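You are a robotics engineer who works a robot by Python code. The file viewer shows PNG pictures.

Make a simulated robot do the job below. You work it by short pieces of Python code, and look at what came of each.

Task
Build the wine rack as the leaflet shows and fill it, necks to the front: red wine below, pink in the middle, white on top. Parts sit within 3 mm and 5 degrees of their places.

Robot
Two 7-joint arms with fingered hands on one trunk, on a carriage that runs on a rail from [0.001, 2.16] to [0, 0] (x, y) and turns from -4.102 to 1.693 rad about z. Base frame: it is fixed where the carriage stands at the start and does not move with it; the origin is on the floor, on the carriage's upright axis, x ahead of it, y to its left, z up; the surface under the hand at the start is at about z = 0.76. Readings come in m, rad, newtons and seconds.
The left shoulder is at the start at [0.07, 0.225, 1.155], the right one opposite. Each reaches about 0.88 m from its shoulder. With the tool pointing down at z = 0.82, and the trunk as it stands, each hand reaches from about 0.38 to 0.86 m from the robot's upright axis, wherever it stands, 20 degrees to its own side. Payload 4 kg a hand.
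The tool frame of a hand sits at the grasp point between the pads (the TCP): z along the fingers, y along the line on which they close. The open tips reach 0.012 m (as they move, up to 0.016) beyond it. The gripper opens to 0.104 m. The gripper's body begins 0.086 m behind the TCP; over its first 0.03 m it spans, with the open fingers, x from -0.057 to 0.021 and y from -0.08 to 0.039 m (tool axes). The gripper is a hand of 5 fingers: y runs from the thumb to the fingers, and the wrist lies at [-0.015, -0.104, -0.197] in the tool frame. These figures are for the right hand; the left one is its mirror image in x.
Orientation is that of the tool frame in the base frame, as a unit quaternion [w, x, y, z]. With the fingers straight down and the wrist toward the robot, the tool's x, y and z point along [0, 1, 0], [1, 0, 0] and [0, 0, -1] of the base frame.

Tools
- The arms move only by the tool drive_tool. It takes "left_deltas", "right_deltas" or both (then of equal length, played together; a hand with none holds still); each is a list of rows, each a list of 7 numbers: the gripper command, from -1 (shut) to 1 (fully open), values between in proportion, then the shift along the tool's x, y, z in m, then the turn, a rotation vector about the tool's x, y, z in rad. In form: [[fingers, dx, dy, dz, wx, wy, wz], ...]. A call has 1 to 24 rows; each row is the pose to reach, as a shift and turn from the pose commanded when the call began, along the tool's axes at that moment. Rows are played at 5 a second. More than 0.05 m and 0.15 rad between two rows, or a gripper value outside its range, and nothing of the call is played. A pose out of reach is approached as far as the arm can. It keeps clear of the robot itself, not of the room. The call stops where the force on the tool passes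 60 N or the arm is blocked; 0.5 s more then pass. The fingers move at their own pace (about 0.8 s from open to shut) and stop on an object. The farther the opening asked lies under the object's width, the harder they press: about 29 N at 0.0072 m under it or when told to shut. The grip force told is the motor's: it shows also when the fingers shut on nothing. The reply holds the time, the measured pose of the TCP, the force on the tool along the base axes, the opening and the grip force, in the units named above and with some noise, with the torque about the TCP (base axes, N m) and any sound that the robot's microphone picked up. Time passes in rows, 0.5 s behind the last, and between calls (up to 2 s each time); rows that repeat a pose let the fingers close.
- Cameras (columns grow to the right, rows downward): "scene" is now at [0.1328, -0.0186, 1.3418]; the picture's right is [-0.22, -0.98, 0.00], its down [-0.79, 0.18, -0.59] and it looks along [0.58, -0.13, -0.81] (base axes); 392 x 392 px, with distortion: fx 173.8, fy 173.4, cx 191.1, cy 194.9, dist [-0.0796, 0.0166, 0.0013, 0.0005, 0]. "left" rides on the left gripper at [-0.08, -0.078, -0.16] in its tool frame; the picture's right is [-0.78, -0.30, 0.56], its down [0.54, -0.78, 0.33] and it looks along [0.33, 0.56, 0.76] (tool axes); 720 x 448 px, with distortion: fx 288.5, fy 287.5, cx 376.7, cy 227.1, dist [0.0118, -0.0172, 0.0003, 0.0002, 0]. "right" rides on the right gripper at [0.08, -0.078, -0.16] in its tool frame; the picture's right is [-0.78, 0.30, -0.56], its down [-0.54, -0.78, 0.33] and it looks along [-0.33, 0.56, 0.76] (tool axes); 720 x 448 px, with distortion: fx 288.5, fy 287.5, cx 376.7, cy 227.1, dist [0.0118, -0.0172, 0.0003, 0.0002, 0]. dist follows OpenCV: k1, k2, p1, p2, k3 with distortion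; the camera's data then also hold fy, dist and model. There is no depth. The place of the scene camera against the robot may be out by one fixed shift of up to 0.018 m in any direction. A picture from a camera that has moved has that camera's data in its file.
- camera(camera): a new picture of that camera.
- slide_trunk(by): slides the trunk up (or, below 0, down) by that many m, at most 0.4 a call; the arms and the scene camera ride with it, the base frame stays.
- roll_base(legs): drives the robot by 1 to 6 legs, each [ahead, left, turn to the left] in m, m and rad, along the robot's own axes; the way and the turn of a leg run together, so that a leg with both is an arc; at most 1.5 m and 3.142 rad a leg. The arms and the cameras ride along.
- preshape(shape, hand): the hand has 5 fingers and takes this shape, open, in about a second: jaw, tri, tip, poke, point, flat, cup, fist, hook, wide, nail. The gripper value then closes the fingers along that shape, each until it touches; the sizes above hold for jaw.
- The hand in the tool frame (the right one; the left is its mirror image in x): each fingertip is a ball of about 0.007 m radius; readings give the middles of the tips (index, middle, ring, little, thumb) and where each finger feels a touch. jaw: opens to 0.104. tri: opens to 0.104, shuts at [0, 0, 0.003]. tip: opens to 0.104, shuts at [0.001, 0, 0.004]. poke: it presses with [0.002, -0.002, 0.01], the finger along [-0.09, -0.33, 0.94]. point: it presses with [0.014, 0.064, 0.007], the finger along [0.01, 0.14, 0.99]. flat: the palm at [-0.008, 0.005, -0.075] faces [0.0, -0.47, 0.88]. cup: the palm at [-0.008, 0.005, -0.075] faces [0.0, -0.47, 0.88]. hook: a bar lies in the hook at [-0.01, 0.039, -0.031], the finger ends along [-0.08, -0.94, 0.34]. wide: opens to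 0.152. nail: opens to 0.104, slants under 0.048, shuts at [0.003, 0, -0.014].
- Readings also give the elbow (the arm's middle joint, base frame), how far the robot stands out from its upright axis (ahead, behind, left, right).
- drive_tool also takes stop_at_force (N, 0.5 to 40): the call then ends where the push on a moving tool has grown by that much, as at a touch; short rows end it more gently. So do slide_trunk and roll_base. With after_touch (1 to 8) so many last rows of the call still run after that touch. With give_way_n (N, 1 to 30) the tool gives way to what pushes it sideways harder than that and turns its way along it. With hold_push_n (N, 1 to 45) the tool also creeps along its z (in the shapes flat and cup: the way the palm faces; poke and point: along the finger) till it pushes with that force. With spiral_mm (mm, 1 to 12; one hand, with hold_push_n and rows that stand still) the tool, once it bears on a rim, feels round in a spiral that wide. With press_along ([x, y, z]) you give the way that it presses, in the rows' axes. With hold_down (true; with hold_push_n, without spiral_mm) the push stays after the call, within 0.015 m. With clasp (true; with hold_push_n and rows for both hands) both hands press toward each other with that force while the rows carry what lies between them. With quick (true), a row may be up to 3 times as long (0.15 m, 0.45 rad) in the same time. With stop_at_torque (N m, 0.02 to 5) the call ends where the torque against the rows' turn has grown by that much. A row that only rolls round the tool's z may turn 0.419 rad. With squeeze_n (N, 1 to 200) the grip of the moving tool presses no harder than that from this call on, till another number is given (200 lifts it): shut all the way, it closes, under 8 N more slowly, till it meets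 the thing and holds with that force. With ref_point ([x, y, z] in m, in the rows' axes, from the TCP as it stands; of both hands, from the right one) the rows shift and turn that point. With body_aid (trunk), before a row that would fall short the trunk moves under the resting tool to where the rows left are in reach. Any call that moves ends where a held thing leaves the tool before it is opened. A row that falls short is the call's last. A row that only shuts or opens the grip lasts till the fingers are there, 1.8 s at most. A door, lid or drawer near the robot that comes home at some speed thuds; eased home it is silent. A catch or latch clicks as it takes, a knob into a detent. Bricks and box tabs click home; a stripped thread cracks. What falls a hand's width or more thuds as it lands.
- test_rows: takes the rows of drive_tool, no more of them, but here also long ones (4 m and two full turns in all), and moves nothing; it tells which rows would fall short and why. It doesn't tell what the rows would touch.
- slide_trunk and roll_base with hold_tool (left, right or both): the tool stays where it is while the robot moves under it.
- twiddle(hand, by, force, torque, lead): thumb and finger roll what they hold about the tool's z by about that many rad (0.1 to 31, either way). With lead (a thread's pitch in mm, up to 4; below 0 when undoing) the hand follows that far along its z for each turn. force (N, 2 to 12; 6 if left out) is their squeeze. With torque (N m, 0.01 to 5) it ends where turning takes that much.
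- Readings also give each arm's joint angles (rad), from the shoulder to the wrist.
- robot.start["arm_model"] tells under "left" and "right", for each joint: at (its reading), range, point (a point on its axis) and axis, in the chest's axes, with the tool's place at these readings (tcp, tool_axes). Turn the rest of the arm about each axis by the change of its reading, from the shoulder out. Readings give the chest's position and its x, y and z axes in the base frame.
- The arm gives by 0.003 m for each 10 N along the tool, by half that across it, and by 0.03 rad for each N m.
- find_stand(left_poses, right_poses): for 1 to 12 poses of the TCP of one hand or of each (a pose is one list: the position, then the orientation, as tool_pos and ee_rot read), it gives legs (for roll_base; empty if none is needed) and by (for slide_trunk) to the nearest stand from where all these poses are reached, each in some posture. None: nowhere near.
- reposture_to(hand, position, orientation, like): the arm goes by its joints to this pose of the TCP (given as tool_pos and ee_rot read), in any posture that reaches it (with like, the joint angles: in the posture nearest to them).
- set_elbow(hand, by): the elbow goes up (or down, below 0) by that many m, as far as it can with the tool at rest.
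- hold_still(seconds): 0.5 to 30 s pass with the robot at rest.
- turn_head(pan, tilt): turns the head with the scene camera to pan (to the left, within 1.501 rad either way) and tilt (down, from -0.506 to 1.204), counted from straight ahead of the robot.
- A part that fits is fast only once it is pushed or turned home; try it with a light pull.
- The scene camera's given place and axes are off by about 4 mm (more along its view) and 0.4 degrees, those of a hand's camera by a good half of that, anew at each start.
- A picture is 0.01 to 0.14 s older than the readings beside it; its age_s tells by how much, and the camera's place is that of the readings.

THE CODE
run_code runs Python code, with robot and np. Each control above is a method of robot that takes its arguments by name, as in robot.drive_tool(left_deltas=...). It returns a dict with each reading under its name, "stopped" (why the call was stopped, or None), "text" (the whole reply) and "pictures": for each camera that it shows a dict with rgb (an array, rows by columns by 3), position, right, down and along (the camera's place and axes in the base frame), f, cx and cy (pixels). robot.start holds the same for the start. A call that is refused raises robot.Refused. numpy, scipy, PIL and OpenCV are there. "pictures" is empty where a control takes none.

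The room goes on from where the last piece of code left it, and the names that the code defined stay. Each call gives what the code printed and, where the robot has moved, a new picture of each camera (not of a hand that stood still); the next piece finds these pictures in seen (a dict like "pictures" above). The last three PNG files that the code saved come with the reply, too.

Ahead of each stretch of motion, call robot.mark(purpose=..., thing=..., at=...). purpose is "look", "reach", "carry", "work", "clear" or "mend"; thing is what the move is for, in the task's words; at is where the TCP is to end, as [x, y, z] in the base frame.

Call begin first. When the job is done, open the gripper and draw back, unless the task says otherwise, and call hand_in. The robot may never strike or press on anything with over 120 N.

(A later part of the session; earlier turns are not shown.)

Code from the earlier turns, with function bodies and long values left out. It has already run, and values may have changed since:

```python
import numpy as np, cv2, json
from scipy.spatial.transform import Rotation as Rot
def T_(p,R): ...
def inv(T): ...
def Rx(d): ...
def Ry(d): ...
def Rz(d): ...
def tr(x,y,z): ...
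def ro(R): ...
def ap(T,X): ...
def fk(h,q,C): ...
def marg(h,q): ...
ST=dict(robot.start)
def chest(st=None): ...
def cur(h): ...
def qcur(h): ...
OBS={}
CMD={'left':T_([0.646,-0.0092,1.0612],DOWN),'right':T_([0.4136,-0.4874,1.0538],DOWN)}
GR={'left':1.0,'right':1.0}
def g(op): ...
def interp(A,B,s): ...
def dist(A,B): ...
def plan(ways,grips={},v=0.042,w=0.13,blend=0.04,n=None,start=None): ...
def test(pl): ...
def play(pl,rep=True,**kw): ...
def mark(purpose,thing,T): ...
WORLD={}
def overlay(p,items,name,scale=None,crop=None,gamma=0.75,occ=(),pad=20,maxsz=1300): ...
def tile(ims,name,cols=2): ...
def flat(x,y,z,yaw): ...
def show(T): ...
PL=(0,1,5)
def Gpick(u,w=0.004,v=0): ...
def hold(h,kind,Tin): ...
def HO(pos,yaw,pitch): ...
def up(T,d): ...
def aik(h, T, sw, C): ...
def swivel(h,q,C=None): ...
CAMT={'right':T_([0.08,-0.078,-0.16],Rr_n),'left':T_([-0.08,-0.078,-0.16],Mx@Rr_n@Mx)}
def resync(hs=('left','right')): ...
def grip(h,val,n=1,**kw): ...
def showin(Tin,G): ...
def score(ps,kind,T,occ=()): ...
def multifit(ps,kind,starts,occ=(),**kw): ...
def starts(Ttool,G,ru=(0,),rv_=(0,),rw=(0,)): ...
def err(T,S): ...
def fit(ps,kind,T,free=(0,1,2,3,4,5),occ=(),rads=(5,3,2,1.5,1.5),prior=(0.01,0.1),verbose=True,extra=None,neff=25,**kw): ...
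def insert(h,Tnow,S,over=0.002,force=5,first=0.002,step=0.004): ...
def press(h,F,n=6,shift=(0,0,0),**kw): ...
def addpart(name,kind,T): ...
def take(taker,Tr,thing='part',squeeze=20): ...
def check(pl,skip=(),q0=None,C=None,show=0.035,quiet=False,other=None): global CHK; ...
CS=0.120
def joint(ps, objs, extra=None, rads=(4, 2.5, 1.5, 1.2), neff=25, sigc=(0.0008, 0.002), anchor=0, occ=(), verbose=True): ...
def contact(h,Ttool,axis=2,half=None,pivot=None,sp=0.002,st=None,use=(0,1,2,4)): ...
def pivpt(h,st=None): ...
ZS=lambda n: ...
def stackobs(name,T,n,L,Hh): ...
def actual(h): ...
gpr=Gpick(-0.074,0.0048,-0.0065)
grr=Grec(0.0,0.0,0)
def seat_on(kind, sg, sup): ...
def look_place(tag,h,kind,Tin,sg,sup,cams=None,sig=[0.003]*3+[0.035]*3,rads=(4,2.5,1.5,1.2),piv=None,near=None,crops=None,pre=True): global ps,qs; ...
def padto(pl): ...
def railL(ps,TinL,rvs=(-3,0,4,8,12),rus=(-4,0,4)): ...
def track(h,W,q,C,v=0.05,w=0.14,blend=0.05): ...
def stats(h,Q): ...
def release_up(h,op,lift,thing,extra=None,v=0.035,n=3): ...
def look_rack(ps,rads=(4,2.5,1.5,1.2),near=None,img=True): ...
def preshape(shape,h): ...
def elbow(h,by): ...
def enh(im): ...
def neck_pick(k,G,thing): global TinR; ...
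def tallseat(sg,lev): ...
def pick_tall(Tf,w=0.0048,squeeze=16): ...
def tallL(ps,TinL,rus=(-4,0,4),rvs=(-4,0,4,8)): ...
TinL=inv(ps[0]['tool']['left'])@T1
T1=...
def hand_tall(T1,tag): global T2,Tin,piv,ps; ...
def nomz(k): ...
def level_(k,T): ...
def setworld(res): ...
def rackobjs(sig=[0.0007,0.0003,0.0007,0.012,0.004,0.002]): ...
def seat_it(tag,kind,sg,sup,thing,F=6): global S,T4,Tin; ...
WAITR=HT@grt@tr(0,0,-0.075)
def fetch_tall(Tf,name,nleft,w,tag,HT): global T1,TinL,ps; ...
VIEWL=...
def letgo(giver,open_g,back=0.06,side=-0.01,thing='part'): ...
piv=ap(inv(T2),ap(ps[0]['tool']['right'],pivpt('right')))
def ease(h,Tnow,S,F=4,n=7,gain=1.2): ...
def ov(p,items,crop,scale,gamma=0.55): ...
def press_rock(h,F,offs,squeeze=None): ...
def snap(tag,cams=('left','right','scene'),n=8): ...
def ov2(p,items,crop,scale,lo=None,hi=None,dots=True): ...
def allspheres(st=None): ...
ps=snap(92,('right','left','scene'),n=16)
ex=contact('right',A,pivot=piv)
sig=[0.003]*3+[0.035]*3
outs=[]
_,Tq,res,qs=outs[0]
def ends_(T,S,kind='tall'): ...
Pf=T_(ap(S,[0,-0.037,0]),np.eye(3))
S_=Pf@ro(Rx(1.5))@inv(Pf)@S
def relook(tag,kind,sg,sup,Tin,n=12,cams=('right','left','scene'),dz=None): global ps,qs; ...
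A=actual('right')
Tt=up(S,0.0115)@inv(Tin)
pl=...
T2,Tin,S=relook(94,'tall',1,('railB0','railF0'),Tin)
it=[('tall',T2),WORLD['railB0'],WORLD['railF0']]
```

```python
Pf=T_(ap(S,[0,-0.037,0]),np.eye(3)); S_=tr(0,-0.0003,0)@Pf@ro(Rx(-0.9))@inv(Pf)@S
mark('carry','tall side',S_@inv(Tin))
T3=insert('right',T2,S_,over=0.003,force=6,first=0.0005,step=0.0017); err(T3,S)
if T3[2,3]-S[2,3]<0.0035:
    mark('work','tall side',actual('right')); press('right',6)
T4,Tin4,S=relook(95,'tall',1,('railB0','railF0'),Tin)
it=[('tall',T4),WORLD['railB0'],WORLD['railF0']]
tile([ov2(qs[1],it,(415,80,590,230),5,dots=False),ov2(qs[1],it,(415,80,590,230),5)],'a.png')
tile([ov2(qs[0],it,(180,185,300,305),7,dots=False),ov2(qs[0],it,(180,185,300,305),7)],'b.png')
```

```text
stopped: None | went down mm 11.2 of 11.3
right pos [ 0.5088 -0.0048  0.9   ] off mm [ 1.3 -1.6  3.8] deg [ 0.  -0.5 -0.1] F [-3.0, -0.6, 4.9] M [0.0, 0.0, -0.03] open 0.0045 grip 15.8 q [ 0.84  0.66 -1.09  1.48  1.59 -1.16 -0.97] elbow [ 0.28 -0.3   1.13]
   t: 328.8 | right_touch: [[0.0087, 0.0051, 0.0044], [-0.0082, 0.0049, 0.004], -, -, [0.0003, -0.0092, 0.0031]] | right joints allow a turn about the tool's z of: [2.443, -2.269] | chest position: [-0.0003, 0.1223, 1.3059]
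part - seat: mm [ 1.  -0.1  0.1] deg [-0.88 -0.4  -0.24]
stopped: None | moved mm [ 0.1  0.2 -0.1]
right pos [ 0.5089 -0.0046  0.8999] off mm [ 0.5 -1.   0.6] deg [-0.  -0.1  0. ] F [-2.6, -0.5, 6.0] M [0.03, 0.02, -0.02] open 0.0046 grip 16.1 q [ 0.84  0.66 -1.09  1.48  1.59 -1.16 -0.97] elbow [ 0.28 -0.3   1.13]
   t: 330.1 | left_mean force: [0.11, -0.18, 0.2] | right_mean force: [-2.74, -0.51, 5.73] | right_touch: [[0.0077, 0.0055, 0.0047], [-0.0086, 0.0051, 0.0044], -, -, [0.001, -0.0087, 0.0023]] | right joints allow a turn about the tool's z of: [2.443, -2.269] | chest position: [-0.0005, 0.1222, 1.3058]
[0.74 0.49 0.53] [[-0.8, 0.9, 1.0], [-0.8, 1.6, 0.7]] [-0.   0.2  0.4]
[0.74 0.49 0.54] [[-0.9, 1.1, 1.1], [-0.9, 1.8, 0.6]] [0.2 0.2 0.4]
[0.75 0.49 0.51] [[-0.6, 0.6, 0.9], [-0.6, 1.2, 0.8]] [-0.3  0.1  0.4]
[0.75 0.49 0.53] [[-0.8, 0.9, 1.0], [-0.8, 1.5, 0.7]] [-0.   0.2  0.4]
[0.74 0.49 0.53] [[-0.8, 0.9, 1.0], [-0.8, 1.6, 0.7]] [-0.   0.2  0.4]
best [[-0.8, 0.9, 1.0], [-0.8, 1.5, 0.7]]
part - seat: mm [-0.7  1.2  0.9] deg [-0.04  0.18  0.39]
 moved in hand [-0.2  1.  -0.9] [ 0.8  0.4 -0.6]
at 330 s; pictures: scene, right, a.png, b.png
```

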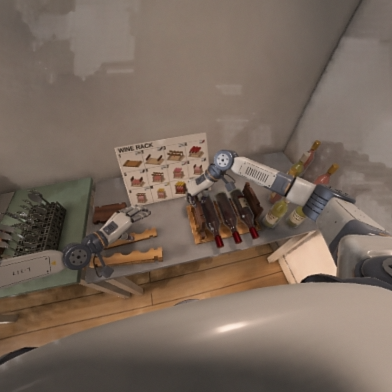

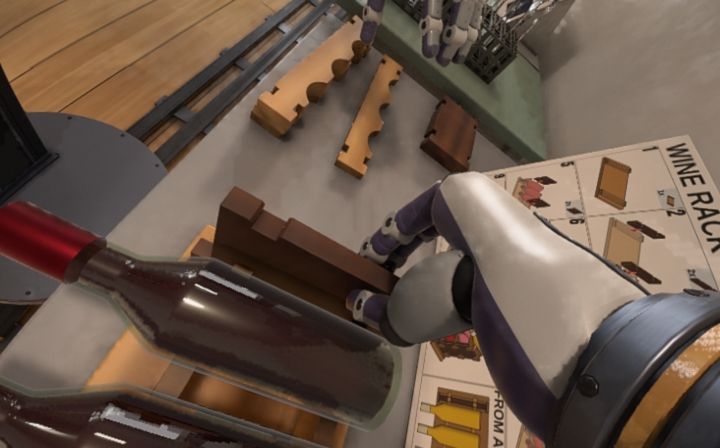

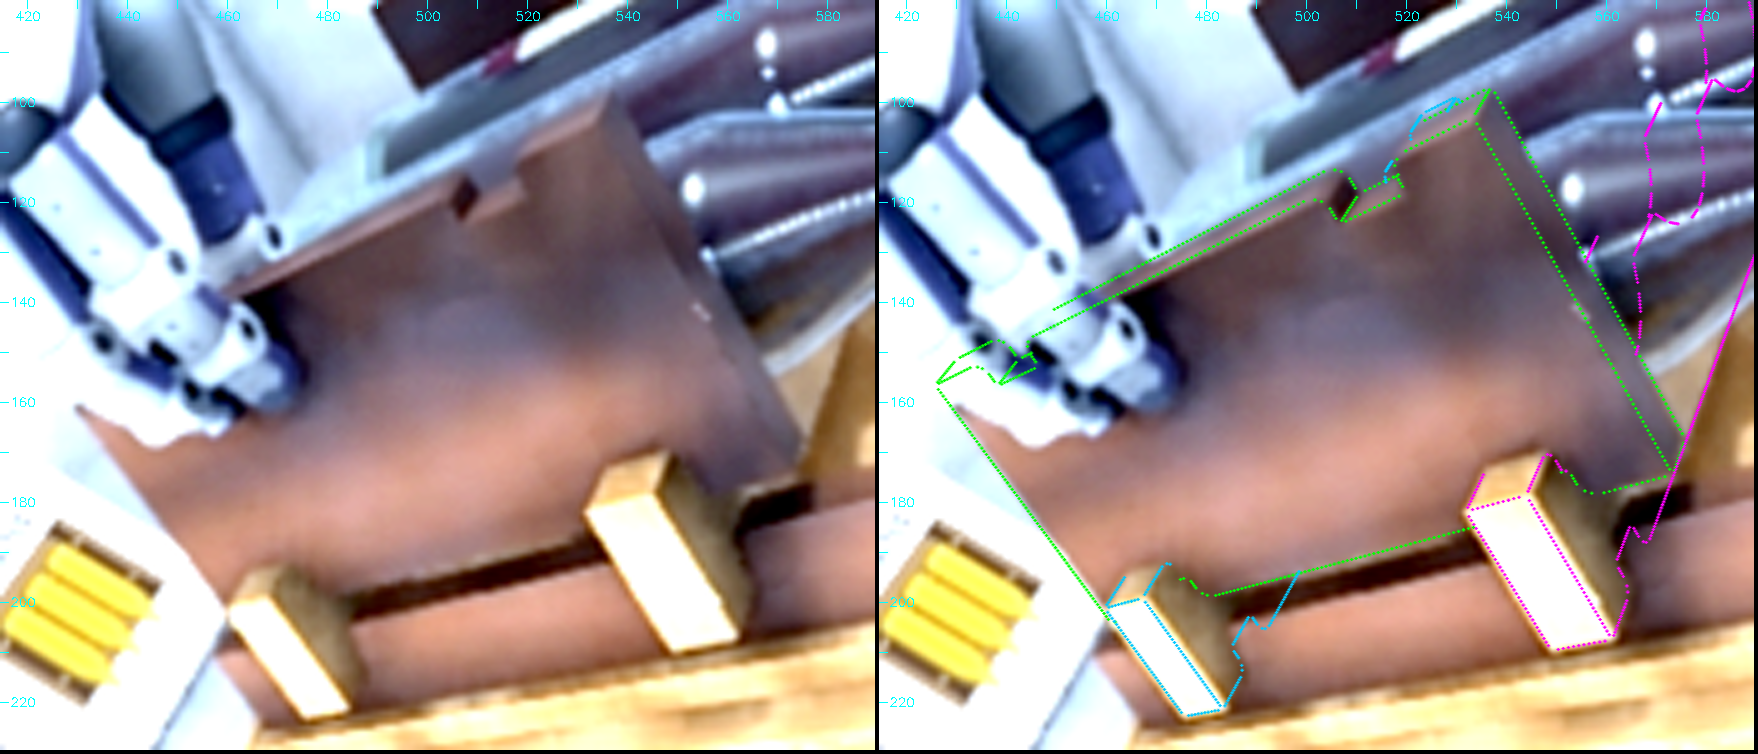

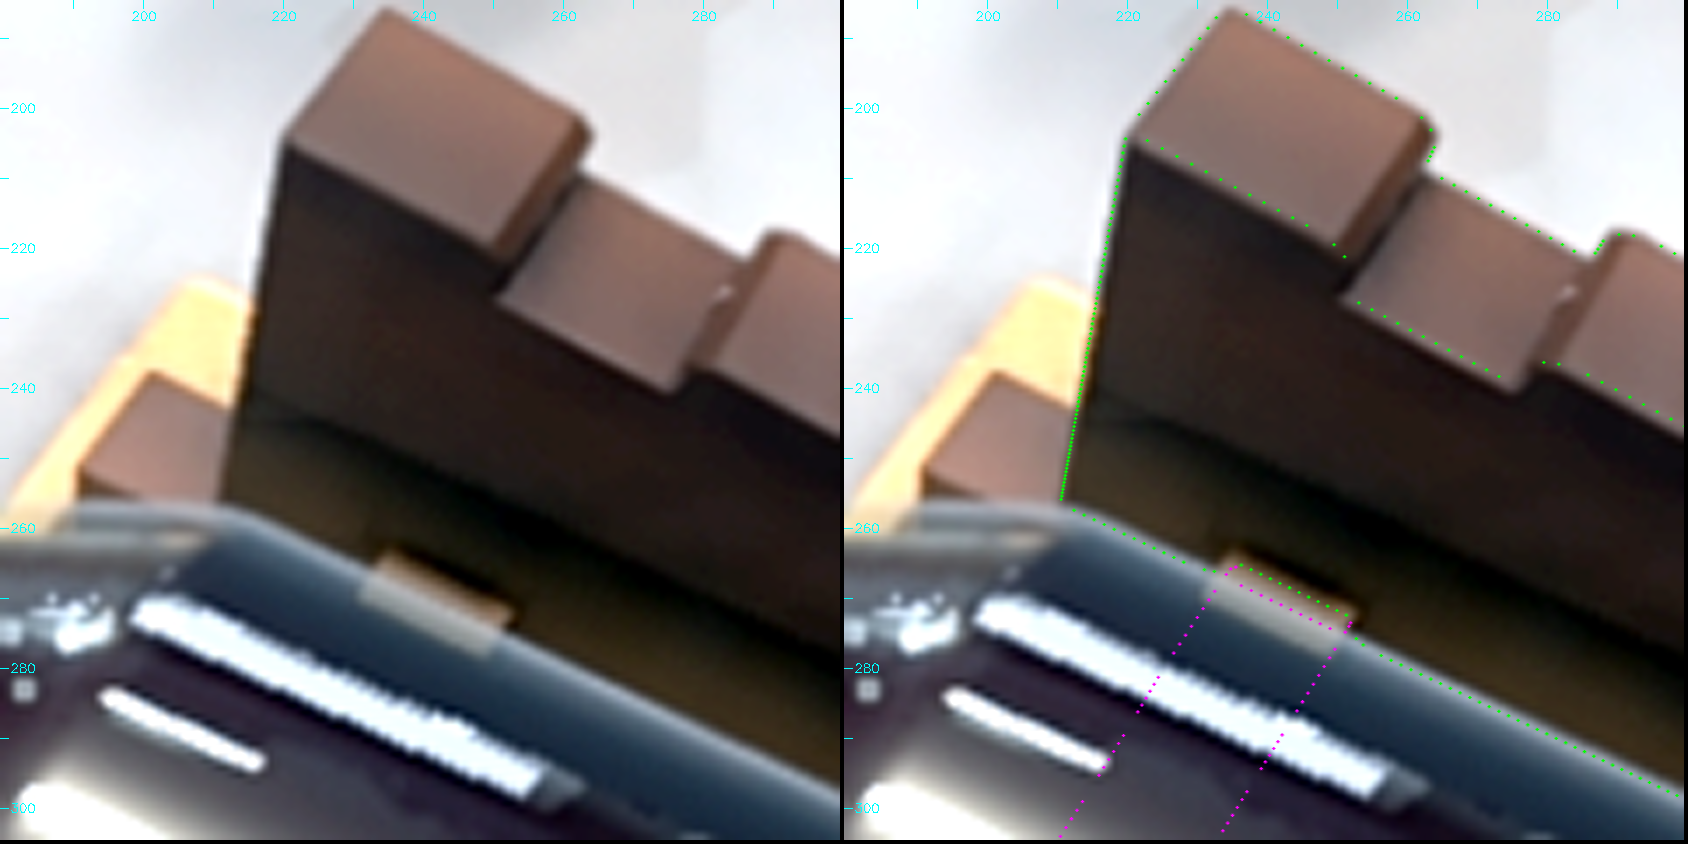

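```python
addpart('tallL0','tall',level_('tallL0',interp(T4,S,0.5)))
print(show(WORLD['tallL0'][1]),show(WORLD['tallR0'][1]))
RAT=flat(0.3825,0.3183,ZS(3),-4.07); print(show(OBS['RA'][1]),OBS['RA'][2],show(OBS['RB'][1]),OBS['RB'][2])
def railseat(sg,lev):
    a,b=('tallL%d'%(lev-1),'tallR%d'%(lev-1)); return seat_on('rail',sg,('tall',WORLD[a][1],WORLD[b][1]))
print(show(railseat(1,1)),show(railseat(-1,1)))
C=chest()
for z in(0.99,1.01,1.03):
  for pit in (66,60):
    H=HO((0.53,0.07,z),-3,pit)
    QL,e1=track('left',[cur('left'),up(RAT@gpr,0.035),RAT@gpr,up(RAT@gpr,0.1),H@gpr,VIEWL],qcur('left'),C)
    QR,e2=track('right',[cur('right'),up(cur('right'),0.06),H@grr@tr(0,0,-0.075),H@grr,up(railseat(1,1),0.026)@grr,railseat(1,1)@grr],qcur('right'),C)
    print(z,pit,'L',np.round(stats('left',QL),2),round(e1,4),'R',np.round(stats('right',QR),2),round(e2,4),QR[:,5].min().round(2),QR[-1].round(2))
```

```text
[ 0.4866 -0.0053  0.8692] yaw 0.00 [ 0.4838 -0.2431  0.8692] yaw 0.00
[0.3825 0.3183 0.7795] yaw -4.07 [0.148  0.024  0.0195] [0.4749 0.3334 0.7665] yaw 4.31 [0.148  0.024  0.0065]
[ 0.5352 -0.1248  0.9192] yaw 0.00 [ 0.4352 -0.1236  0.9192] yaw 0.00
0.99 66 L [ 0.08  0.22 11.03] 0.0001 R [0.33 0.21 7.15] 0.0001 -1.68 [ 0.85  0.98 -1.27  1.93  0.52 -1.07  1.12]
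0.99 60 L [ 0.11  0.22 10.72] 0.0001 R [0.32 0.2  7.34] 0.0001 -1.69 [ 0.87  0.99 -1.29  1.93  0.52 -1.06  1.13]
1.01 66 L [ 0.09  0.22 10.92] 0.0001 R [0.31 0.21 7.28] 0.0001 -1.7 [ 0.85  0.99 -1.28  1.93  0.52 -1.07  1.12]
1.01 60 L [ 0.12  0.22 10.65] 0.0001 R [0.3  0.21 7.47] 0.0001 -1.71 [ 0.87  0.99 -1.3   1.93  0.52 -1.06  1.14]
1.03 66 L [ 0.09  0.22 10.85] 0.0001 R [0.28 0.21 7.44] 0.0001 -1.72 [ 0.86  0.99 -1.29  1.93  0.52 -1.06  1.13]
1.03 60 L [ 0.13  0.22 10.6 ] 0.0001 R [0.26 0.2  7.68] 0.0001 -1.74 [ 0.88  0.99 -1.31  1.93  0.52 -1.06  1.14]
at 330 s; pictures: none, as the robot has not moved
```

```python
H=HO((0.53,0.07,1.0),-3,66)
print([ (j['range']) for j in robot.start['arm_model']['left']['joints']] if isinstance(robot.start['arm_model']['left'],dict) and 'joints' in robot.start['arm_model']['left'] else robot.start['arm_model']['left'])
q=qcur('left'); print(q.round(2))
W=[cur('left'),up(RAT@gpr,0.035),RAT@gpr,up(RAT@gpr,0.1),H@gpr,H@gpr@tr(0.012,0,-0.06),up(VIEWL,0.06)]
for a,b in zip(W[:-1],W[1:]):
    Q,e=track('left',[a,b],q,C); q=Q[-1]; print(q.round(2),'marg',marg('left',q).round(2),'min',np.round(stats('left',Q),2),'sw %.0f'%swivel('left',q))
print(show(WAITR),WAITR[:3,:3].round(2))
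```

```text
{'at': [1.35176, 0.10315, -0.91281, 1.40412, 0.61052, -1.77727, 0.88802], 'range': [[-1.15192, 2.96706], [-0.40143, 2.56563], [-2.56563, 2.56563], [0.03491, 2.51327], [-2.86234, 2.86234], [-2.00713, 2.00713], [-3.00197, 3.00197]], 'point': [[0.07, 0.155, 0.0], [0.07, 0.225, 0.0], [0.169, 0.2355, -0.022], [0.4043, 0.2443, -0.0619], [0.4607, 0.1712, -0.0133], [0.5414, 0.006, 0.1032], [0.5745, 0.006, 0.0593]], 'axis': [[0.0, -1.0, 0.0], [0.2173, 0.0, 0.9761], [-0.9709, -0.103, 0.2161], [-0.1104, -0.6082, -0.786], [-0.3706, 0.759, -0.5353], [-0.6191, -0.6315, -0.4668], [-0.6017, -0.0006, 0.7988]], 'slides': [False, False, False, False, False, False, False], 'tcp': [0.6458, -0.0089, -0.0941], 'tool_axes': [[-0.0009, 1.0, 0.0001], [1.0, 0.0009, -0.0002], [-0.0002, 0.0001, -1.0]]}
[ 1.04  1.06 -1.93  2.   -1.38 -0.38  2.41]
[ 1.19  1.15 -2.21  2.14 -0.08 -0.89  1.81] marg [1.78 1.42 0.35 0.37 2.79 1.12 1.19] min [0.35 0.21 3.11] sw 119
[ 1.11  1.08 -2.2   2.04 -0.15 -0.87  1.9 ] marg [1.86 1.48 0.36 0.47 2.71 1.14 1.11] min [0.35 0.1  0.44] sw 122
[ 1.36  1.27 -2.22  2.31  0.1  -0.93  1.64] marg [1.61 1.3  0.35 0.2  2.76 1.08 1.36] min [0.2  0.1  1.29] sw 114
[ 1.02  0.37 -2.04  1.82 -0.9  -1.78  1.98] marg [1.95 0.78 0.52 0.7  1.97 0.23 1.03] min [0.17 0.14 4.15] sw 89
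[ 1.01  0.42 -2.09  2.02 -0.97 -1.91  1.87] marg [1.96 0.83 0.47 0.5  1.89 0.1  1.13] min [0.1  0.11 0.62] sw 85
[ 1.62  0.98 -2.47  2.14 -1.21 -0.55  2.47] marg [1.35 1.38 0.09 0.38 1.65 1.45 0.53] min [0.09 0.19 4.12] sw 123
[0.5715 0.0468 1.0859] yaw -3.00 [[ 0.05  0.91 -0.41]
 [ 1.   -0.05  0.02]
 [-0.   -0.41 -0.91]]
at 330 s; pictures: none, as the robot has not moved
```

```python
def simcycle(h,W,q,C,verb=False):
    mm=[];QQ=[]
    for a,b in zip(W[:-1],W[1:]):
        Q,e=track(h,[a,b],q,C); q=Q[-1]; M=np.array([marg(h,x) for x in Q]); mm.append('%.2f(q%d)sw%.0f%s'%(M.min(),M.min(0).argmin()+1,swivel(h,q),'!' if e>0.002 else '')); QQ.append(Q)
    return mm,np.vstack(QQ)
def atsw(h,T,sw,C,like):
    s=aik(h,T,sw,C); return min(s,key=lambda q:np.abs(q-like).sum()) if s else None
V1=up(VIEWL,0.08)
cyc=[up(RAT@gpr,0.035),RAT@gpr,up(RAT@gpr,0.1),H@gpr,H@gpr@tr(0.012,0,-0.06),V1]
for sw in(108,90,75,60,45):
    q0=atsw('left',cur('left'),sw,C,qcur('left'))
    mm,QQ=simcycle('left',[cur('left')]+cyc+cyc,q0,C); print(sw,'elbow z %.3f'%fk('left',q0,C)[1][3][2],' '.join(mm))
```

```text
108 elbow z 1.208 0.35(q3)sw119 0.35(q3)sw122 0.20(q4)sw114 0.17(q4)sw89 0.10(q6)sw86 0.10(q6)sw120 0.03(q3)sw130 0.03(q3)sw133 0.03(q3)sw122 0.03(q3)sw99 0.03(q6)sw91 0.03(q3)sw124
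90 elbow z 1.152 0.36(q4)sw110 0.37(q4)sw112 0.20(q4)sw107 0.17(q4)sw73 0.32(q6)sw69 0.26(q4)sw105 0.23(q3)sw123 0.23(q3)sw126 0.20(q3)sw117 0.17(q4)sw94 0.04(q6)sw91 0.03(q3)sw124
75 elbow z 1.104 0.03(q5)sw17! 0.03(q5)sw19! 0.03(q5)sw13! 0.03(q5)sw-31! 0.04(q5)sw-36 0.04(q5)sw49 0.03(q5)sw17! 0.03(q5)sw19! 0.03(q5)sw13! 0.03(q5)sw-31! 0.04(q5)sw-36 0.04(q5)sw49
60 elbow z 1.060 0.03(q5)sw17! 0.03(q5)sw19! 0.03(q5)sw13! 0.03(q5)sw-31! 0.04(q5)sw-36 0.04(q5)sw49 0.03(q5)sw17! 0.03(q5)sw19! 0.03(q5)sw13! 0.03(q5)sw-31! 0.04(q5)sw-36 0.04(q5)sw49
45 elbow z 1.022 0.03(q5)sw17! 0.03(q5)sw19! 0.03(q5)sw13! 0.03(q5)sw-31! 0.04(q5)sw-36 0.04(q5)sw49 0.03(q5)sw17! 0.03(q5)sw19! 0.03(q5)sw13! 0.03(q5)sw-31! 0.04(q5)sw-36 0.04(q5)sw49
at 330 s; pictures: none, as the robot has not moved
```

```python
Q,_=track('left',[cur('left'),cyc[0]],qcur('left'),C); qp=Q[-1]
for sw in(100,90,80,70,60):
    q0=atsw('left',cyc[0],sw,C,qp)
    mm,QQ=simcycle('left',cyc+cyc,q0,C); print(sw,'elbow z %.3f'%fk('left',q0,C)[1][3][2],' '.join(mm))
print(fk('left',qp,C)[1][3])
# right-hand camera view for the level-1 back rail from the left hand's candidate view poses
for nm,V in(('V1',V1),('VIEWL',VIEWL)):
    Cm=V@CAMT['left']; print(nm,Cm[:3,3].round(3),Cm[:3,2].round(2))
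```

```text
100 elbow z 1.183 0.37(q4)sw100 0.20(q4)sw99 0.17(q4)sw51 0.50(q4)sw47 0.26(q4)sw96 0.28(q4)sw111 0.37(q4)sw113 0.20(q4)sw107 0.17(q4)sw74 0.29(q6)sw71 0.26(q4)sw106
90 elbow z 1.153 0.37(q4)sw89 0.20(q4)sw91 0.17(q4)sw32 0.50(q4)sw28 0.26(q4)sw92 0.28(q4)sw103 0.37(q4)sw104 0.20(q4)sw102 0.17(q4)sw58 0.50(q4)sw54 0.26(q4)sw98
80 elbow z 1.123 0.37(q4)sw78 0.20(q4)sw83 0.17(q4)sw16 0.50(q4)sw12 0.26(q4)sw90 0.28(q4)sw98 0.37(q4)sw98 0.20(q4)sw98 0.17(q4)sw46 0.50(q4)sw43 0.26(q4)sw95
70 elbow z 1.094 0.37(q4)sw69 0.20(q4)sw73 0.17(q4)sw1 0.49(q2)sw-4 0.26(q4)sw88 0.28(q4)sw93 0.37(q4)sw93 0.20(q4)sw94 0.17(q4)sw37 0.50(q4)sw34 0.26(q4)sw93
60 elbow z 1.066 0.37(q4)sw59 0.20(q4)sw62 0.17(q4)sw-8 0.39(q2)sw-15 0.06(q2)sw2 0.03(q5)sw17! 0.03(q5)sw19! 0.03(q5)sw13! 0.03(q5)sw-31! 0.04(q5)sw-36 0.04(q5)sw49
[0.2105 0.6497 1.2375]
V1 [0.291 0.303 1.086] [ 0.81 -0.5  -0.3 ]
VIEWL [0.291 0.303 1.006] [ 0.81 -0.5  -0.3 ]
at 330 s; pictures: none, as the robot has not moved
```

```python
H=HO((0.53,0.07,1.0),-3,66); WAITR=H@grr@tr(0,0,-0.075); PRE=up(RAT@gpr,0.035)
mark('reach','rail',PRE); preshape('tri','left'); resync(('left',))
plr=release_up('right',0.032,0.06,'',extra=[WAITR])
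plr['right']=[(T,gr if i<6 else g(0.04)) for i,(T,gr) in enumerate(plr['right'])]
pll=plan({'left':[PRE]},grips={'left':g(0.048)},v=0.035,w=0.12)
pl=padto({**pll,**plr}); check(pl); print(test(pl))
```

```text
left tri None 0.0987
rows 19 self (0.142, 'finger0.0', 'finger0.2', 0)
  left margin 0.35 err 0.0001 0.000 q [ 1.19  1.15 -2.21  2.14 -0.08 -0.89  1.81] sw 119 elbow [0.21 0.65 1.24]
  right margin 0.28 err 0.0002 0.000 q [ 1.26  0.37 -1.17  1.54  1.06 -1.73  1.08] sw 67 elbow [ 0.38 -0.21  1.21]
  near: [('r', 'tallL0', 0.008, 'thumb.0', 0), ('r', 's0L', 0.011, 'thumb.0', 0), ('l', 'RA', 0.022, 'finger0.0', 10)]
  test: every row is in reach
True
at 331 s; pictures: scene
```

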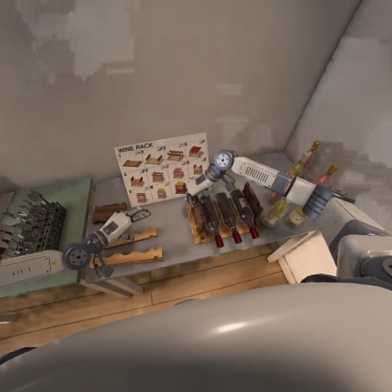

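```python
mark('reach','rail',PRE)
if play(pl):
    elbow('left',-0.075)
    ps=snap(96)
    Tf=fit(ps[:1],'railtop',RAT,free=PL,rads=(10,6,4,2.5,1.5),prior=(0.008,0.1)); print(show(Tf),score(ps[:1],'railtop',Tf))
    im=overlay(ps[0],[('railtop',Tf)],'b.png',maxsz=900)
    qs=look_rack([ps[1],ps[2]]); print(show(WORLD['tallL0'][1]),show(WORLD['tallR0'][1]))
```

```text
left pos [0.3847 0.3936 0.833 ] off mm [3.4 1.  0.7] deg [-0.1 -0.1 -0.2] F [0.6, -0.6, 0.4] M [0.03, -0.03, 0.01] open 0.0475 grip 0.1 q [ 1.13  1.17 -2.13  2.13 -0.07 -0.87  1.77] elbow [0.2  0.65 1.23]
right pos [0.5608 0.0683 1.0678] off mm [ 0.3 -0.1 -0.7] deg [0.1 0.3 0.5] F [-0.4, 0.1, 0.2] M [-0.01, 0.0, -0.01] open 0.0408 grip 0.0 q [ 1.24  0.36 -1.15  1.53  1.04 -1.74  1.06] elbow [ 0.38 -0.21  1.21]
   t: 336.0 | left joints allow a turn about the tool's z of: [0.873, -1.92] | right joints allow a turn about the tool's z of: [1.571, -2.269] | chest position: [0.0, 0.121, 1.3056]
left elbow None [0.1068, 0.6514, 1.1588] sw 92 [ 0.14  1.16 -0.98  2.14  0.08 -0.88  1.24]
 fit railtop n [149] med 0.13 moved [-1.5  1.7  0.1] sd [0.15 0.05 0.04]
[0.3843 0.3197 0.7925] yaw -4.02 0.7911512429470505
r/base 339 0.46 | r/lowL 133 0.12 | r/railB0 38 0.08 | r/railF0 56 0.37 | r/tallR0 87 0.21 | r/tallL0 187 0.16 | s/base 345 0.31 | s/lowL 82 0.45 | s/railB0 35 0.32 | s/railF0 42 0.36 | s/tallR0 158 0.16 | s/tallL0 207 0.25
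 cams [[0.0, 0.0, 0.0], [-0.3, 0.1, -3.2]]
base [ 0.485  -0.1255  0.76  ] yaw 90.28
[ 0.4856 -0.0057  0.8692] yaw 0.00 [ 0.4843 -0.2458  0.8692] yaw 0.00
at 338 s; pictures: scene, right, left, b.png, a.png
```

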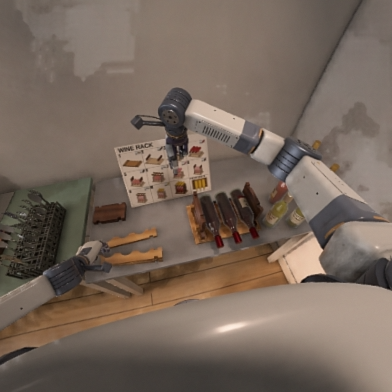

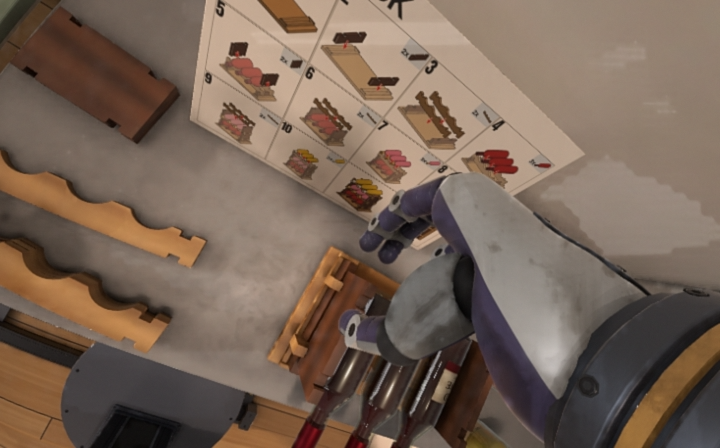

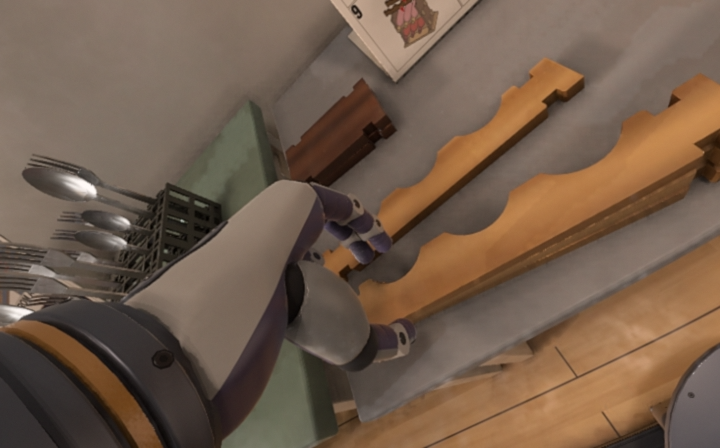

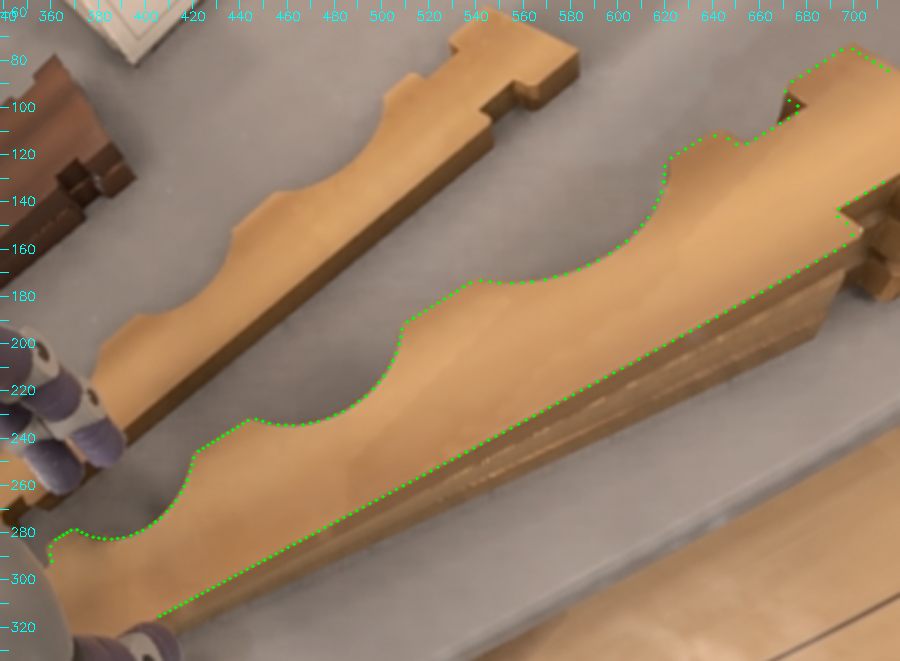

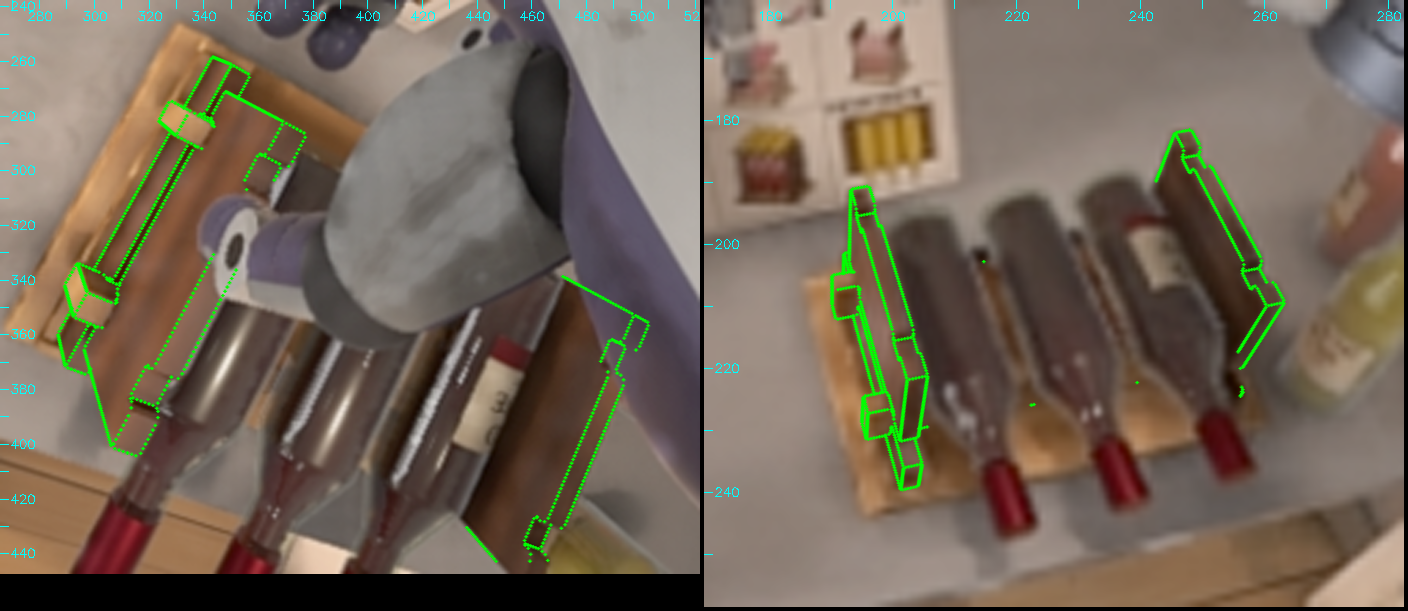

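```python
print(CS)
def fetch_rail(Tf,name,nleft,w,tag,H):
    global TinL,T1,ps
    G=Gpick(-0.074,w,-0.0065); Tg=Tf@G; resync(('left',))
    pl=plan({'left':[up(Tg,0.016),Tg]},v=0.011,blend=0.005); mark('reach','rail',Tg)
    if not play(pl,rep=False,stop_at_force=5): return False
    A=actual('left'); o=(inv(Tg)@A)[:3,3]; print('off',(o*1e3).round(1),ST['left_touch'])
    if abs(o[2])>0.0035: print('height off'); return False
    CMD['left']=A; grip('left',-1,n=2,squeeze_n=20); print(ST['left_fingertips']); tc=ST['left_touch'] or [None]*5
    if not(ST['left_grip_force']>11 and all(tc[i] is not None for i in(0,1,4))): print('grip unsure'); return False
    TinL=inv(actual('left'))@Tf; showin(TinL,gpr); hold('left','rail',TinL); stackobs(name,Tf,nleft,0.145,0.021); resync(('left',))
    A=CMD['left']; HL=H@inv(TinL)
    pl=plan({'left':[up(A,0.11+0.8*max(0,H[2,3]-1.0)),HL]},v=0.035,w=0.12,blend=0.045); pl['left']=[(up(A,0.002),-1)]+[(T,gr) for T,gr in pl['left'] if dist(T,A)[0]>0.004]; check(pl,skip=(name,'table'))
    near=min([v[0] for kk,v in CHK['worst'].items()]+[1]); 
    if not(test(pl) and CHK['self_'][0]>0.012 and near>0.012): return False
    mark('carry','rail',HL)
    if not play(pl): return False
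    ps=snap(tag); T1=railL(ps,TinL); return True
print(fetch_rail(Tf,'RA',2,0.0048,97,H))
```

```text
0.12
off [ 0.8 -2.9  2. ] None
left pos [0.3809 0.395  0.7948] off mm [ 0.7  0.  -0.5] deg [ 0.1  0.  -0.1] F [-0.1, 0.0, 0.5] M [-0.02, -0.01, -0.04] open 0.0253 grip 14.5 q [ 0.1   1.1  -0.99  2.04  0.   -0.83  1.26] elbow [0.1  0.64 1.14]
   t: 341.8 | left_mean force: [0.27, -0.05, 0.26] | left_touch: [[-0.0091, 0.0125, 0.0035], [0.0106, 0.0168, 0.0029], -, -, [-0.0005, -0.0142, 0.0015]] | right_mean force: [0.09, 0.04, -0.01] | left joints allow a turn about the tool's z of: [0.698, -2.094] | chest position: [0.0006, 0.1211, 1.3056]
[[-0.0086, 0.0172, 0.0041], [0.0085, 0.0216, 0.0034], [0.0247, -0.007, -0.0591], [0.0359, -0.0075, -0.0651], [0.0004, -0.02, 0.0017]]
in hand: part moved (u,v,w) mm [0.9 2.9 2.7] deg [ 0.2 -0.4 -0.1]
rows 16 self (0.047, 'held', 'finger1.0', 15)
  left margin 0.15 err 0.0002 0.000 q [ 0.24  0.38 -1.11  1.81 -1.44 -1.08  1.68] sw 34 elbow [0.16 0.45 0.99]
  near: [('l', 'RB', 0.031, 'held', 0), ('l', 'desk', 0.034, 'held', 0)]
  test: every row is in reach
left pos [0.5282 0.1458 0.9933] off mm [0.6 0.7 0.9] deg [-0.3  0.1 -0.1] F [-0.3, -0.8, -0.7] M [0.1, -0.04, 0.0] open 0.0209 grip 20.0 q [ 0.25  0.38 -1.12  1.81 -1.43 -1.09  1.69] elbow [0.16 0.46 0.99]
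   t: 346.1 | left_touch: [[-0.0091, 0.0129, 0.0041], [0.0095, 0.0167, 0.0029], -, -, [-0.0007, -0.0143, 0.0031]] | left joints allow a turn about the tool's z of: [4.014, -1.396] | chest position: [-0.0001, 0.122, 1.3051]
scores [np.float64(0.57), np.float64(0.57), np.float64(0.51), np.float64(0.5), np.float64(0.45), np.float64(0.37)]
 fit rail n [182, 160] med 0.20 moved [ 0.  0.  0. -0. -0.  0.] sd [0.1  0.06 0.08 0.2  0.05 0.05]
in hand: part moved (u,v,w) mm [ 0.6 -5.6 -8. ] deg [-1.4  7.9 -0.7]
True
at 346 s; pictures: scene, left, a.png
```

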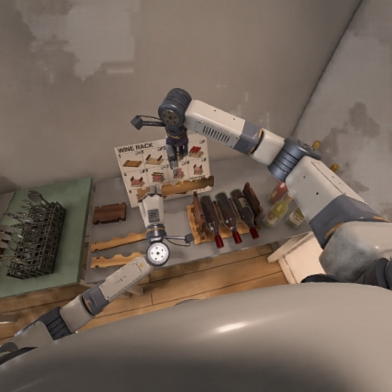

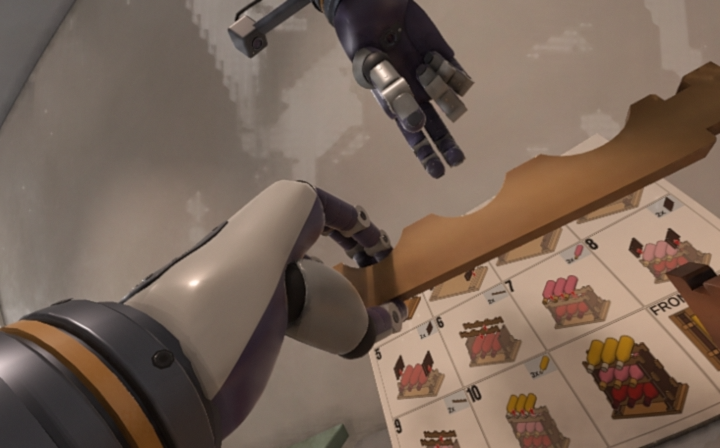

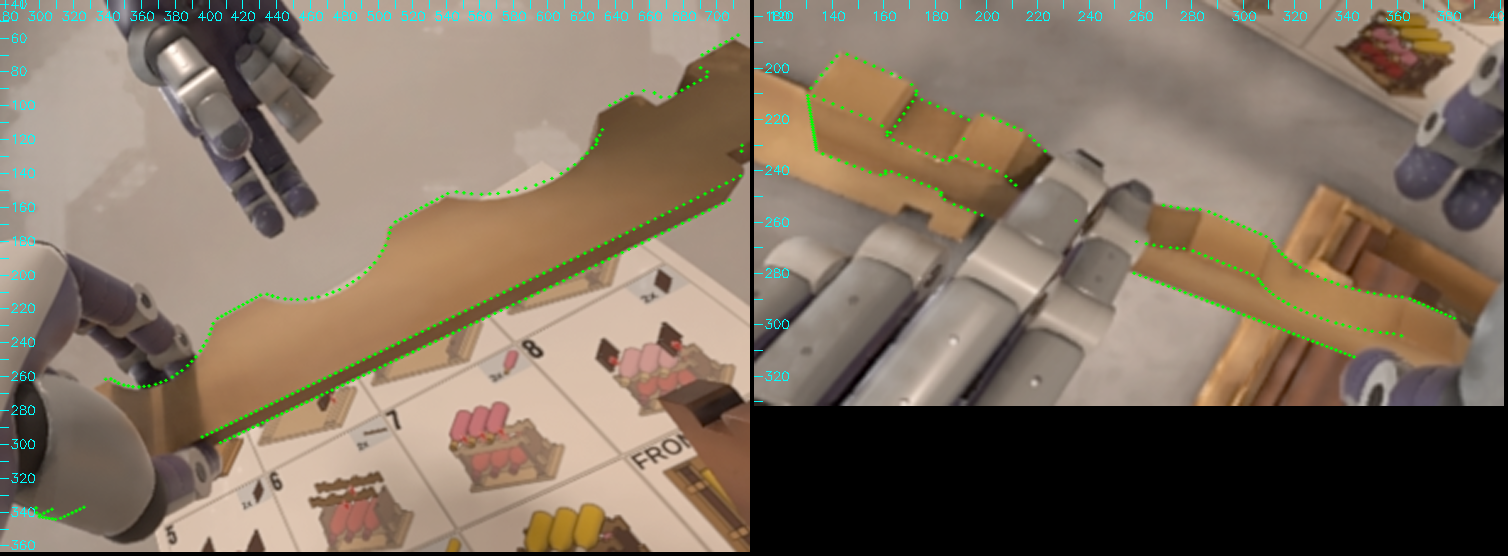

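```python
def hand_rail(T1,tag):
    global T2,Tin,piv,ps
    hold('left','rail',inv(ps[0]['tool']['left'])@T1)
    if not take('right',T1@grr,'rail',squeeze=14): return False
    resync(('left',)); letgo('left',0.05,back=0.05,side=0.012,thing='rail')
    ps=snap(tag,('right','left','scene')); A=ps[0]['tool']['right']
    T2=multifit(ps[:2],'rail',starts(A,grr,ru=(-3,0,3),rv_=(-3,0,3),rw=(-3,0,3)),extra=contact('right',A),prior=(0.005,0.1),occ=list(WORLD.values()))
    Tin=inv(A)@T2; showin(Tin,grr); hold('right','rail',Tin); piv=ap(inv(T2),ap(A,pivpt('right'))); print(piv)
    tile([overlay(p,[('rail',T2)],None,maxsz=750) for p in ps[:2]],'a.png'); return True
print(hand_rail(T1,98))
```

```text
rows 6 self (0.012, 'held', 'thumb.0', 5)
  right margin 0.29 err 0.0001 0.000 q [ 1.11  0.42 -1.2   1.6   1.02 -1.57  0.99] sw 67 elbow [ 0.36 -0.23  1.17]
  near: []
  test: every row is in reach
taker off [2.  2.4 2.5]
right pos [0.5369 0.0708 0.9902] off mm [ 1.1  1.4 -2. ] deg [ 0.1 -0.2 -0.1] F [1.1, 0.6, -0.2] M [-0.02, 0.0, -0.01] open 0.008 grip 13.8 q [ 1.1   0.42 -1.2   1.6   1.   -1.57  0.99] elbow [ 0.36 -0.23  1.16]
   t: 349.8 | left_mean force: [-0.33, -0.27, -0.88] | left_touch: [[-0.0096, 0.0125, 0.0042], [0.0109, 0.0162, 0.0029], -, -, [-0.0006, -0.0135, 0.003]] | right_mean force: [0.15, 0.04, -0.02] | right_touch: [[0.0096, 0.005, 0.0042], [-0.0074, 0.005, 0.0034], -, -, [-0.0007, -0.0093, 0.0032]] | right joints allow a turn about the tool's z of: [1.92, -2.269] | chest position: [-0.0001, 0.1219, 1.3051]
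left pos [0.4835 0.1624 1.0143] off mm [-0.3  2.7  1.3] deg [-0.1  0.1 -0. ] F [0.6, -0.5, 0.3] M [0.02, 0.01, 0.01] open 0.0503 grip 0.0 q [ 0.16  0.46 -1.12  1.99 -1.44 -1.12  1.61] elbow [0.13 0.48 1.  ]
   t: 352.2 | right_touch: [[0.0093, 0.0044, 0.0041], [-0.0082, 0.0052, 0.0037], -, -, [0.0006, -0.008, 0.0026]] | left joints allow a turn about the tool's z of: [4.538, -1.571] | chest position: [-0.0002, 0.122, 1.3051]
scores [np.float64(0.71), np.float64(0.71), np.float64(0.71), np.float64(0.71), np.float64(0.71), np.float64(0.71)]
 fit rail n [185, 231] med 0.22 moved [ 0.  0.  0. -0.  0. -0.] sd [0.1  0.05 0.06 0.19 0.04 0.04]
in hand: part moved (u,v,w) mm [0.7 4.8 2.1] deg [-1.3  0.3  0.8]
[-0.0054 -0.008   0.0003]
True
at 352 s; pictures: scene, right, left, a.png
```

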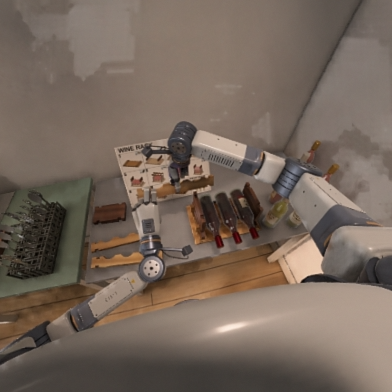

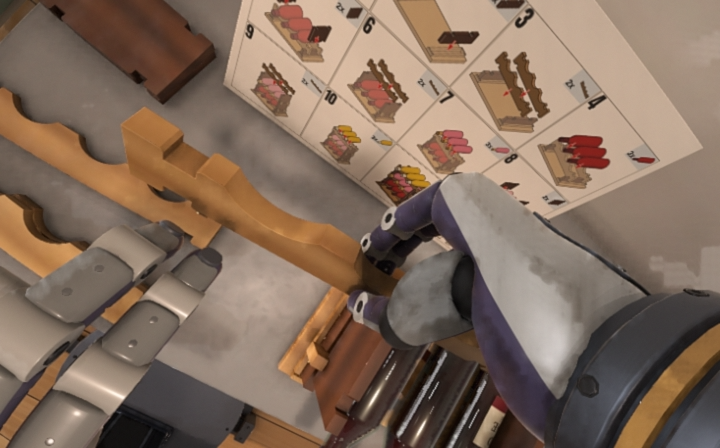

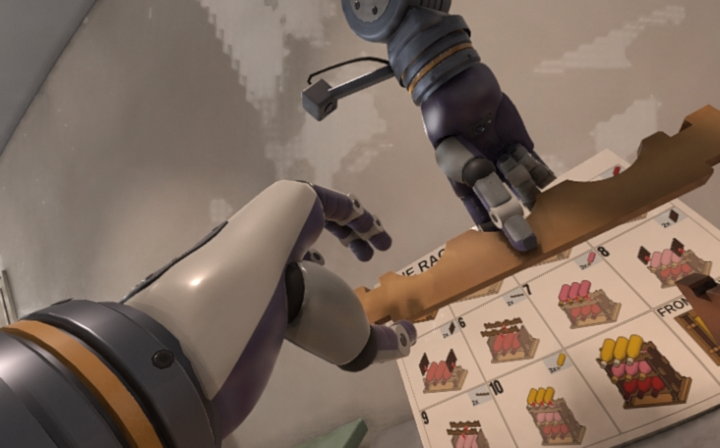

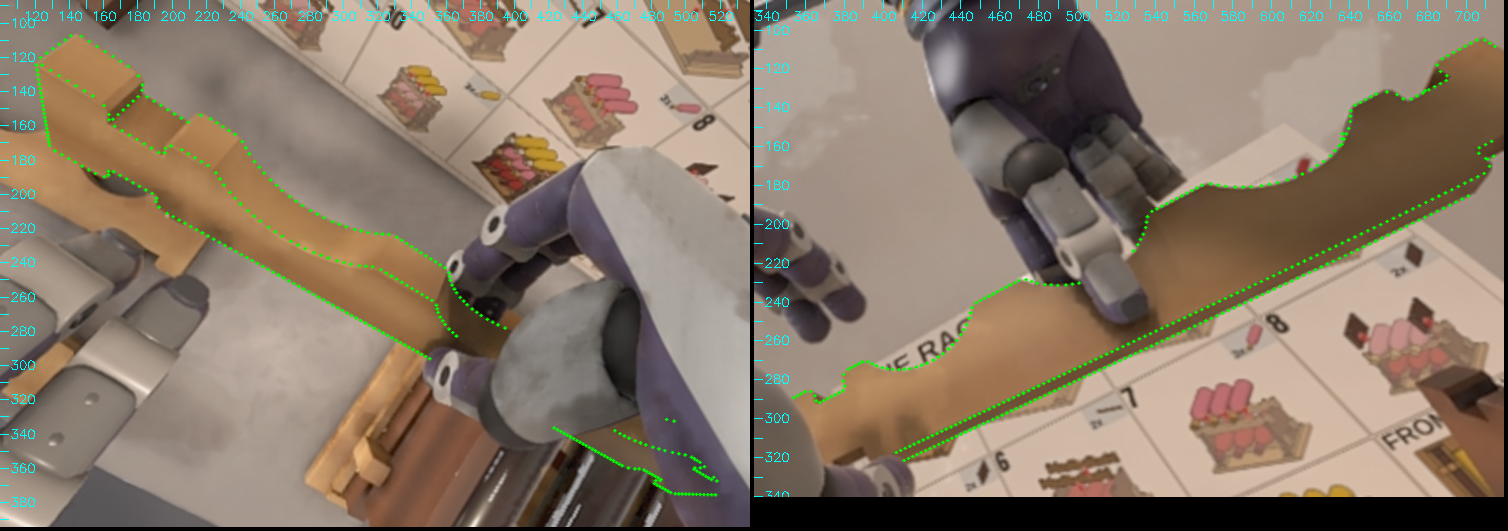

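```python
def carry_part(S,dz,viewL,thing,via=None,lop=None,go=True):
    resync(); Tt=up(S,dz)@inv(Tin); W=([] if via is None else list(via))+[up(Tt,0.02),Tt]
    pl=padto({**plan({'right':W},v=0.032,w=0.11,blend=0.03),**plan({'left':[viewL]},grips={'left':GR['left'] if lop is None else lop},v=0.035,w=0.12)}); check(pl)
    near=min([v[0] for kk,v in CHK['worst'].items()]+[1])
    if not(test(pl) and CHK['self_'][0]>0.012 and near>0.003): print('not played'); return False
    if not go: return pl
    mark('carry',thing,Tt); return play(pl)
S=railseat(1,1); V1=up(VIEWL,0.08)
if carry_part(S,0.026,V1,'rail'):
    T2,Tin,S=look_place(99,'right','rail',Tin,1,('tallL0','tallR0'),piv=piv)
```

```text
rows 11 self (0.031, 'finger1.0', 'held', 0)
  right margin 0.45 err 0.0002 0.000 q [ 0.82  1.   -1.19  1.97  0.54 -1.09  1.09] sw 81 elbow [ 0.22 -0.38  1.18]
  left margin 0.27 err 0.0001 0.000 q [ 0.77  1.18 -1.39  2.18 -0.35 -0.15  1.39] sw 92 elbow [0.18 0.65 1.2 ]
  near: [('r', 'tallL0', 0.008, 'held', 8), ('r', 'tallR0', 0.008, 'held', 8)]
  test: every row is in reach
right pos [ 0.5373 -0.1278  0.9406] off mm [ 0.1 -2.6  0.2] deg [-0.1  0.2  0.2] F [0.5, -0.3, 0.2] M [-0.03, 0.02, 0.02] open 0.0075 grip 14.2 q [ 0.83  1.01 -1.2   1.97  0.54 -1.08  1.09] elbow [ 0.22 -0.38  1.18]
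left pos [0.4508 0.2308 0.9993] off mm [ 0.8  0.8 -0.7] deg [ 0.2 -0.1  0.2] F [0.4, -0.4, -0.5] M [0.0, 0.0, 0.02] open 0.0503 grip 0.0 q [ 0.75  1.18 -1.38  2.18 -0.36 -0.15  1.38] elbow [0.18 0.65 1.2 ]
   t: 354.8 | right_touch: [[0.0084, 0.0054, 0.0043], [-0.0085, 0.0049, 0.0036], -, -, [-0.0005, -0.009, 0.0031]] | left joints allow a turn about the tool's z of: [4.712, -2.094] | right joints allow a turn about the tool's z of: [2.094, -3.665] | chest position: [-0.0001, 0.122, 1.3053]
pre [0.66 0.66 0.66]
r/base 12 0.11 | r/lowL 12 0.08 | r/railF0 7 0.07 | r/tallR0 42 0.42 | r/tallL0 139 0.41 | r/part 172 0.27 | l/base 360 0.79 | l/lowL 125 0.30 | l/railB0 53 0.40 | l/railF0 58 0.46 | l/tallR0 105 0.15 | l/tallL0 217 0.33 | l/part 275 0.25 | s/base 324 0.37 | s/lowL 63 0.52 | s/railB0 35 0.36 | s/railF0 59 0.30 | s/tallR0 118 0.17 | s/tallL0 179 0.25 | s/part 185 0.32
 cams [[0.0, 0.0, 0.0], [-0.1, -0.4, -1.3], [-0.7, -0.0, -3.1]]
base [ 0.4858 -0.1258  0.76  ] yaw 90.31
part - seat: mm [-0.1 -2.8 25.2] deg [0.1  0.42 0.17]
 ends [[-0.6, -2.8, 25.4], [0.1, -2.8, 25.0]]
 moved in hand [ 0.1 -0.5 -0.2] [-0.3  0.1 -0.1]
at 355 s; pictures: scene, right, left, a.png
```

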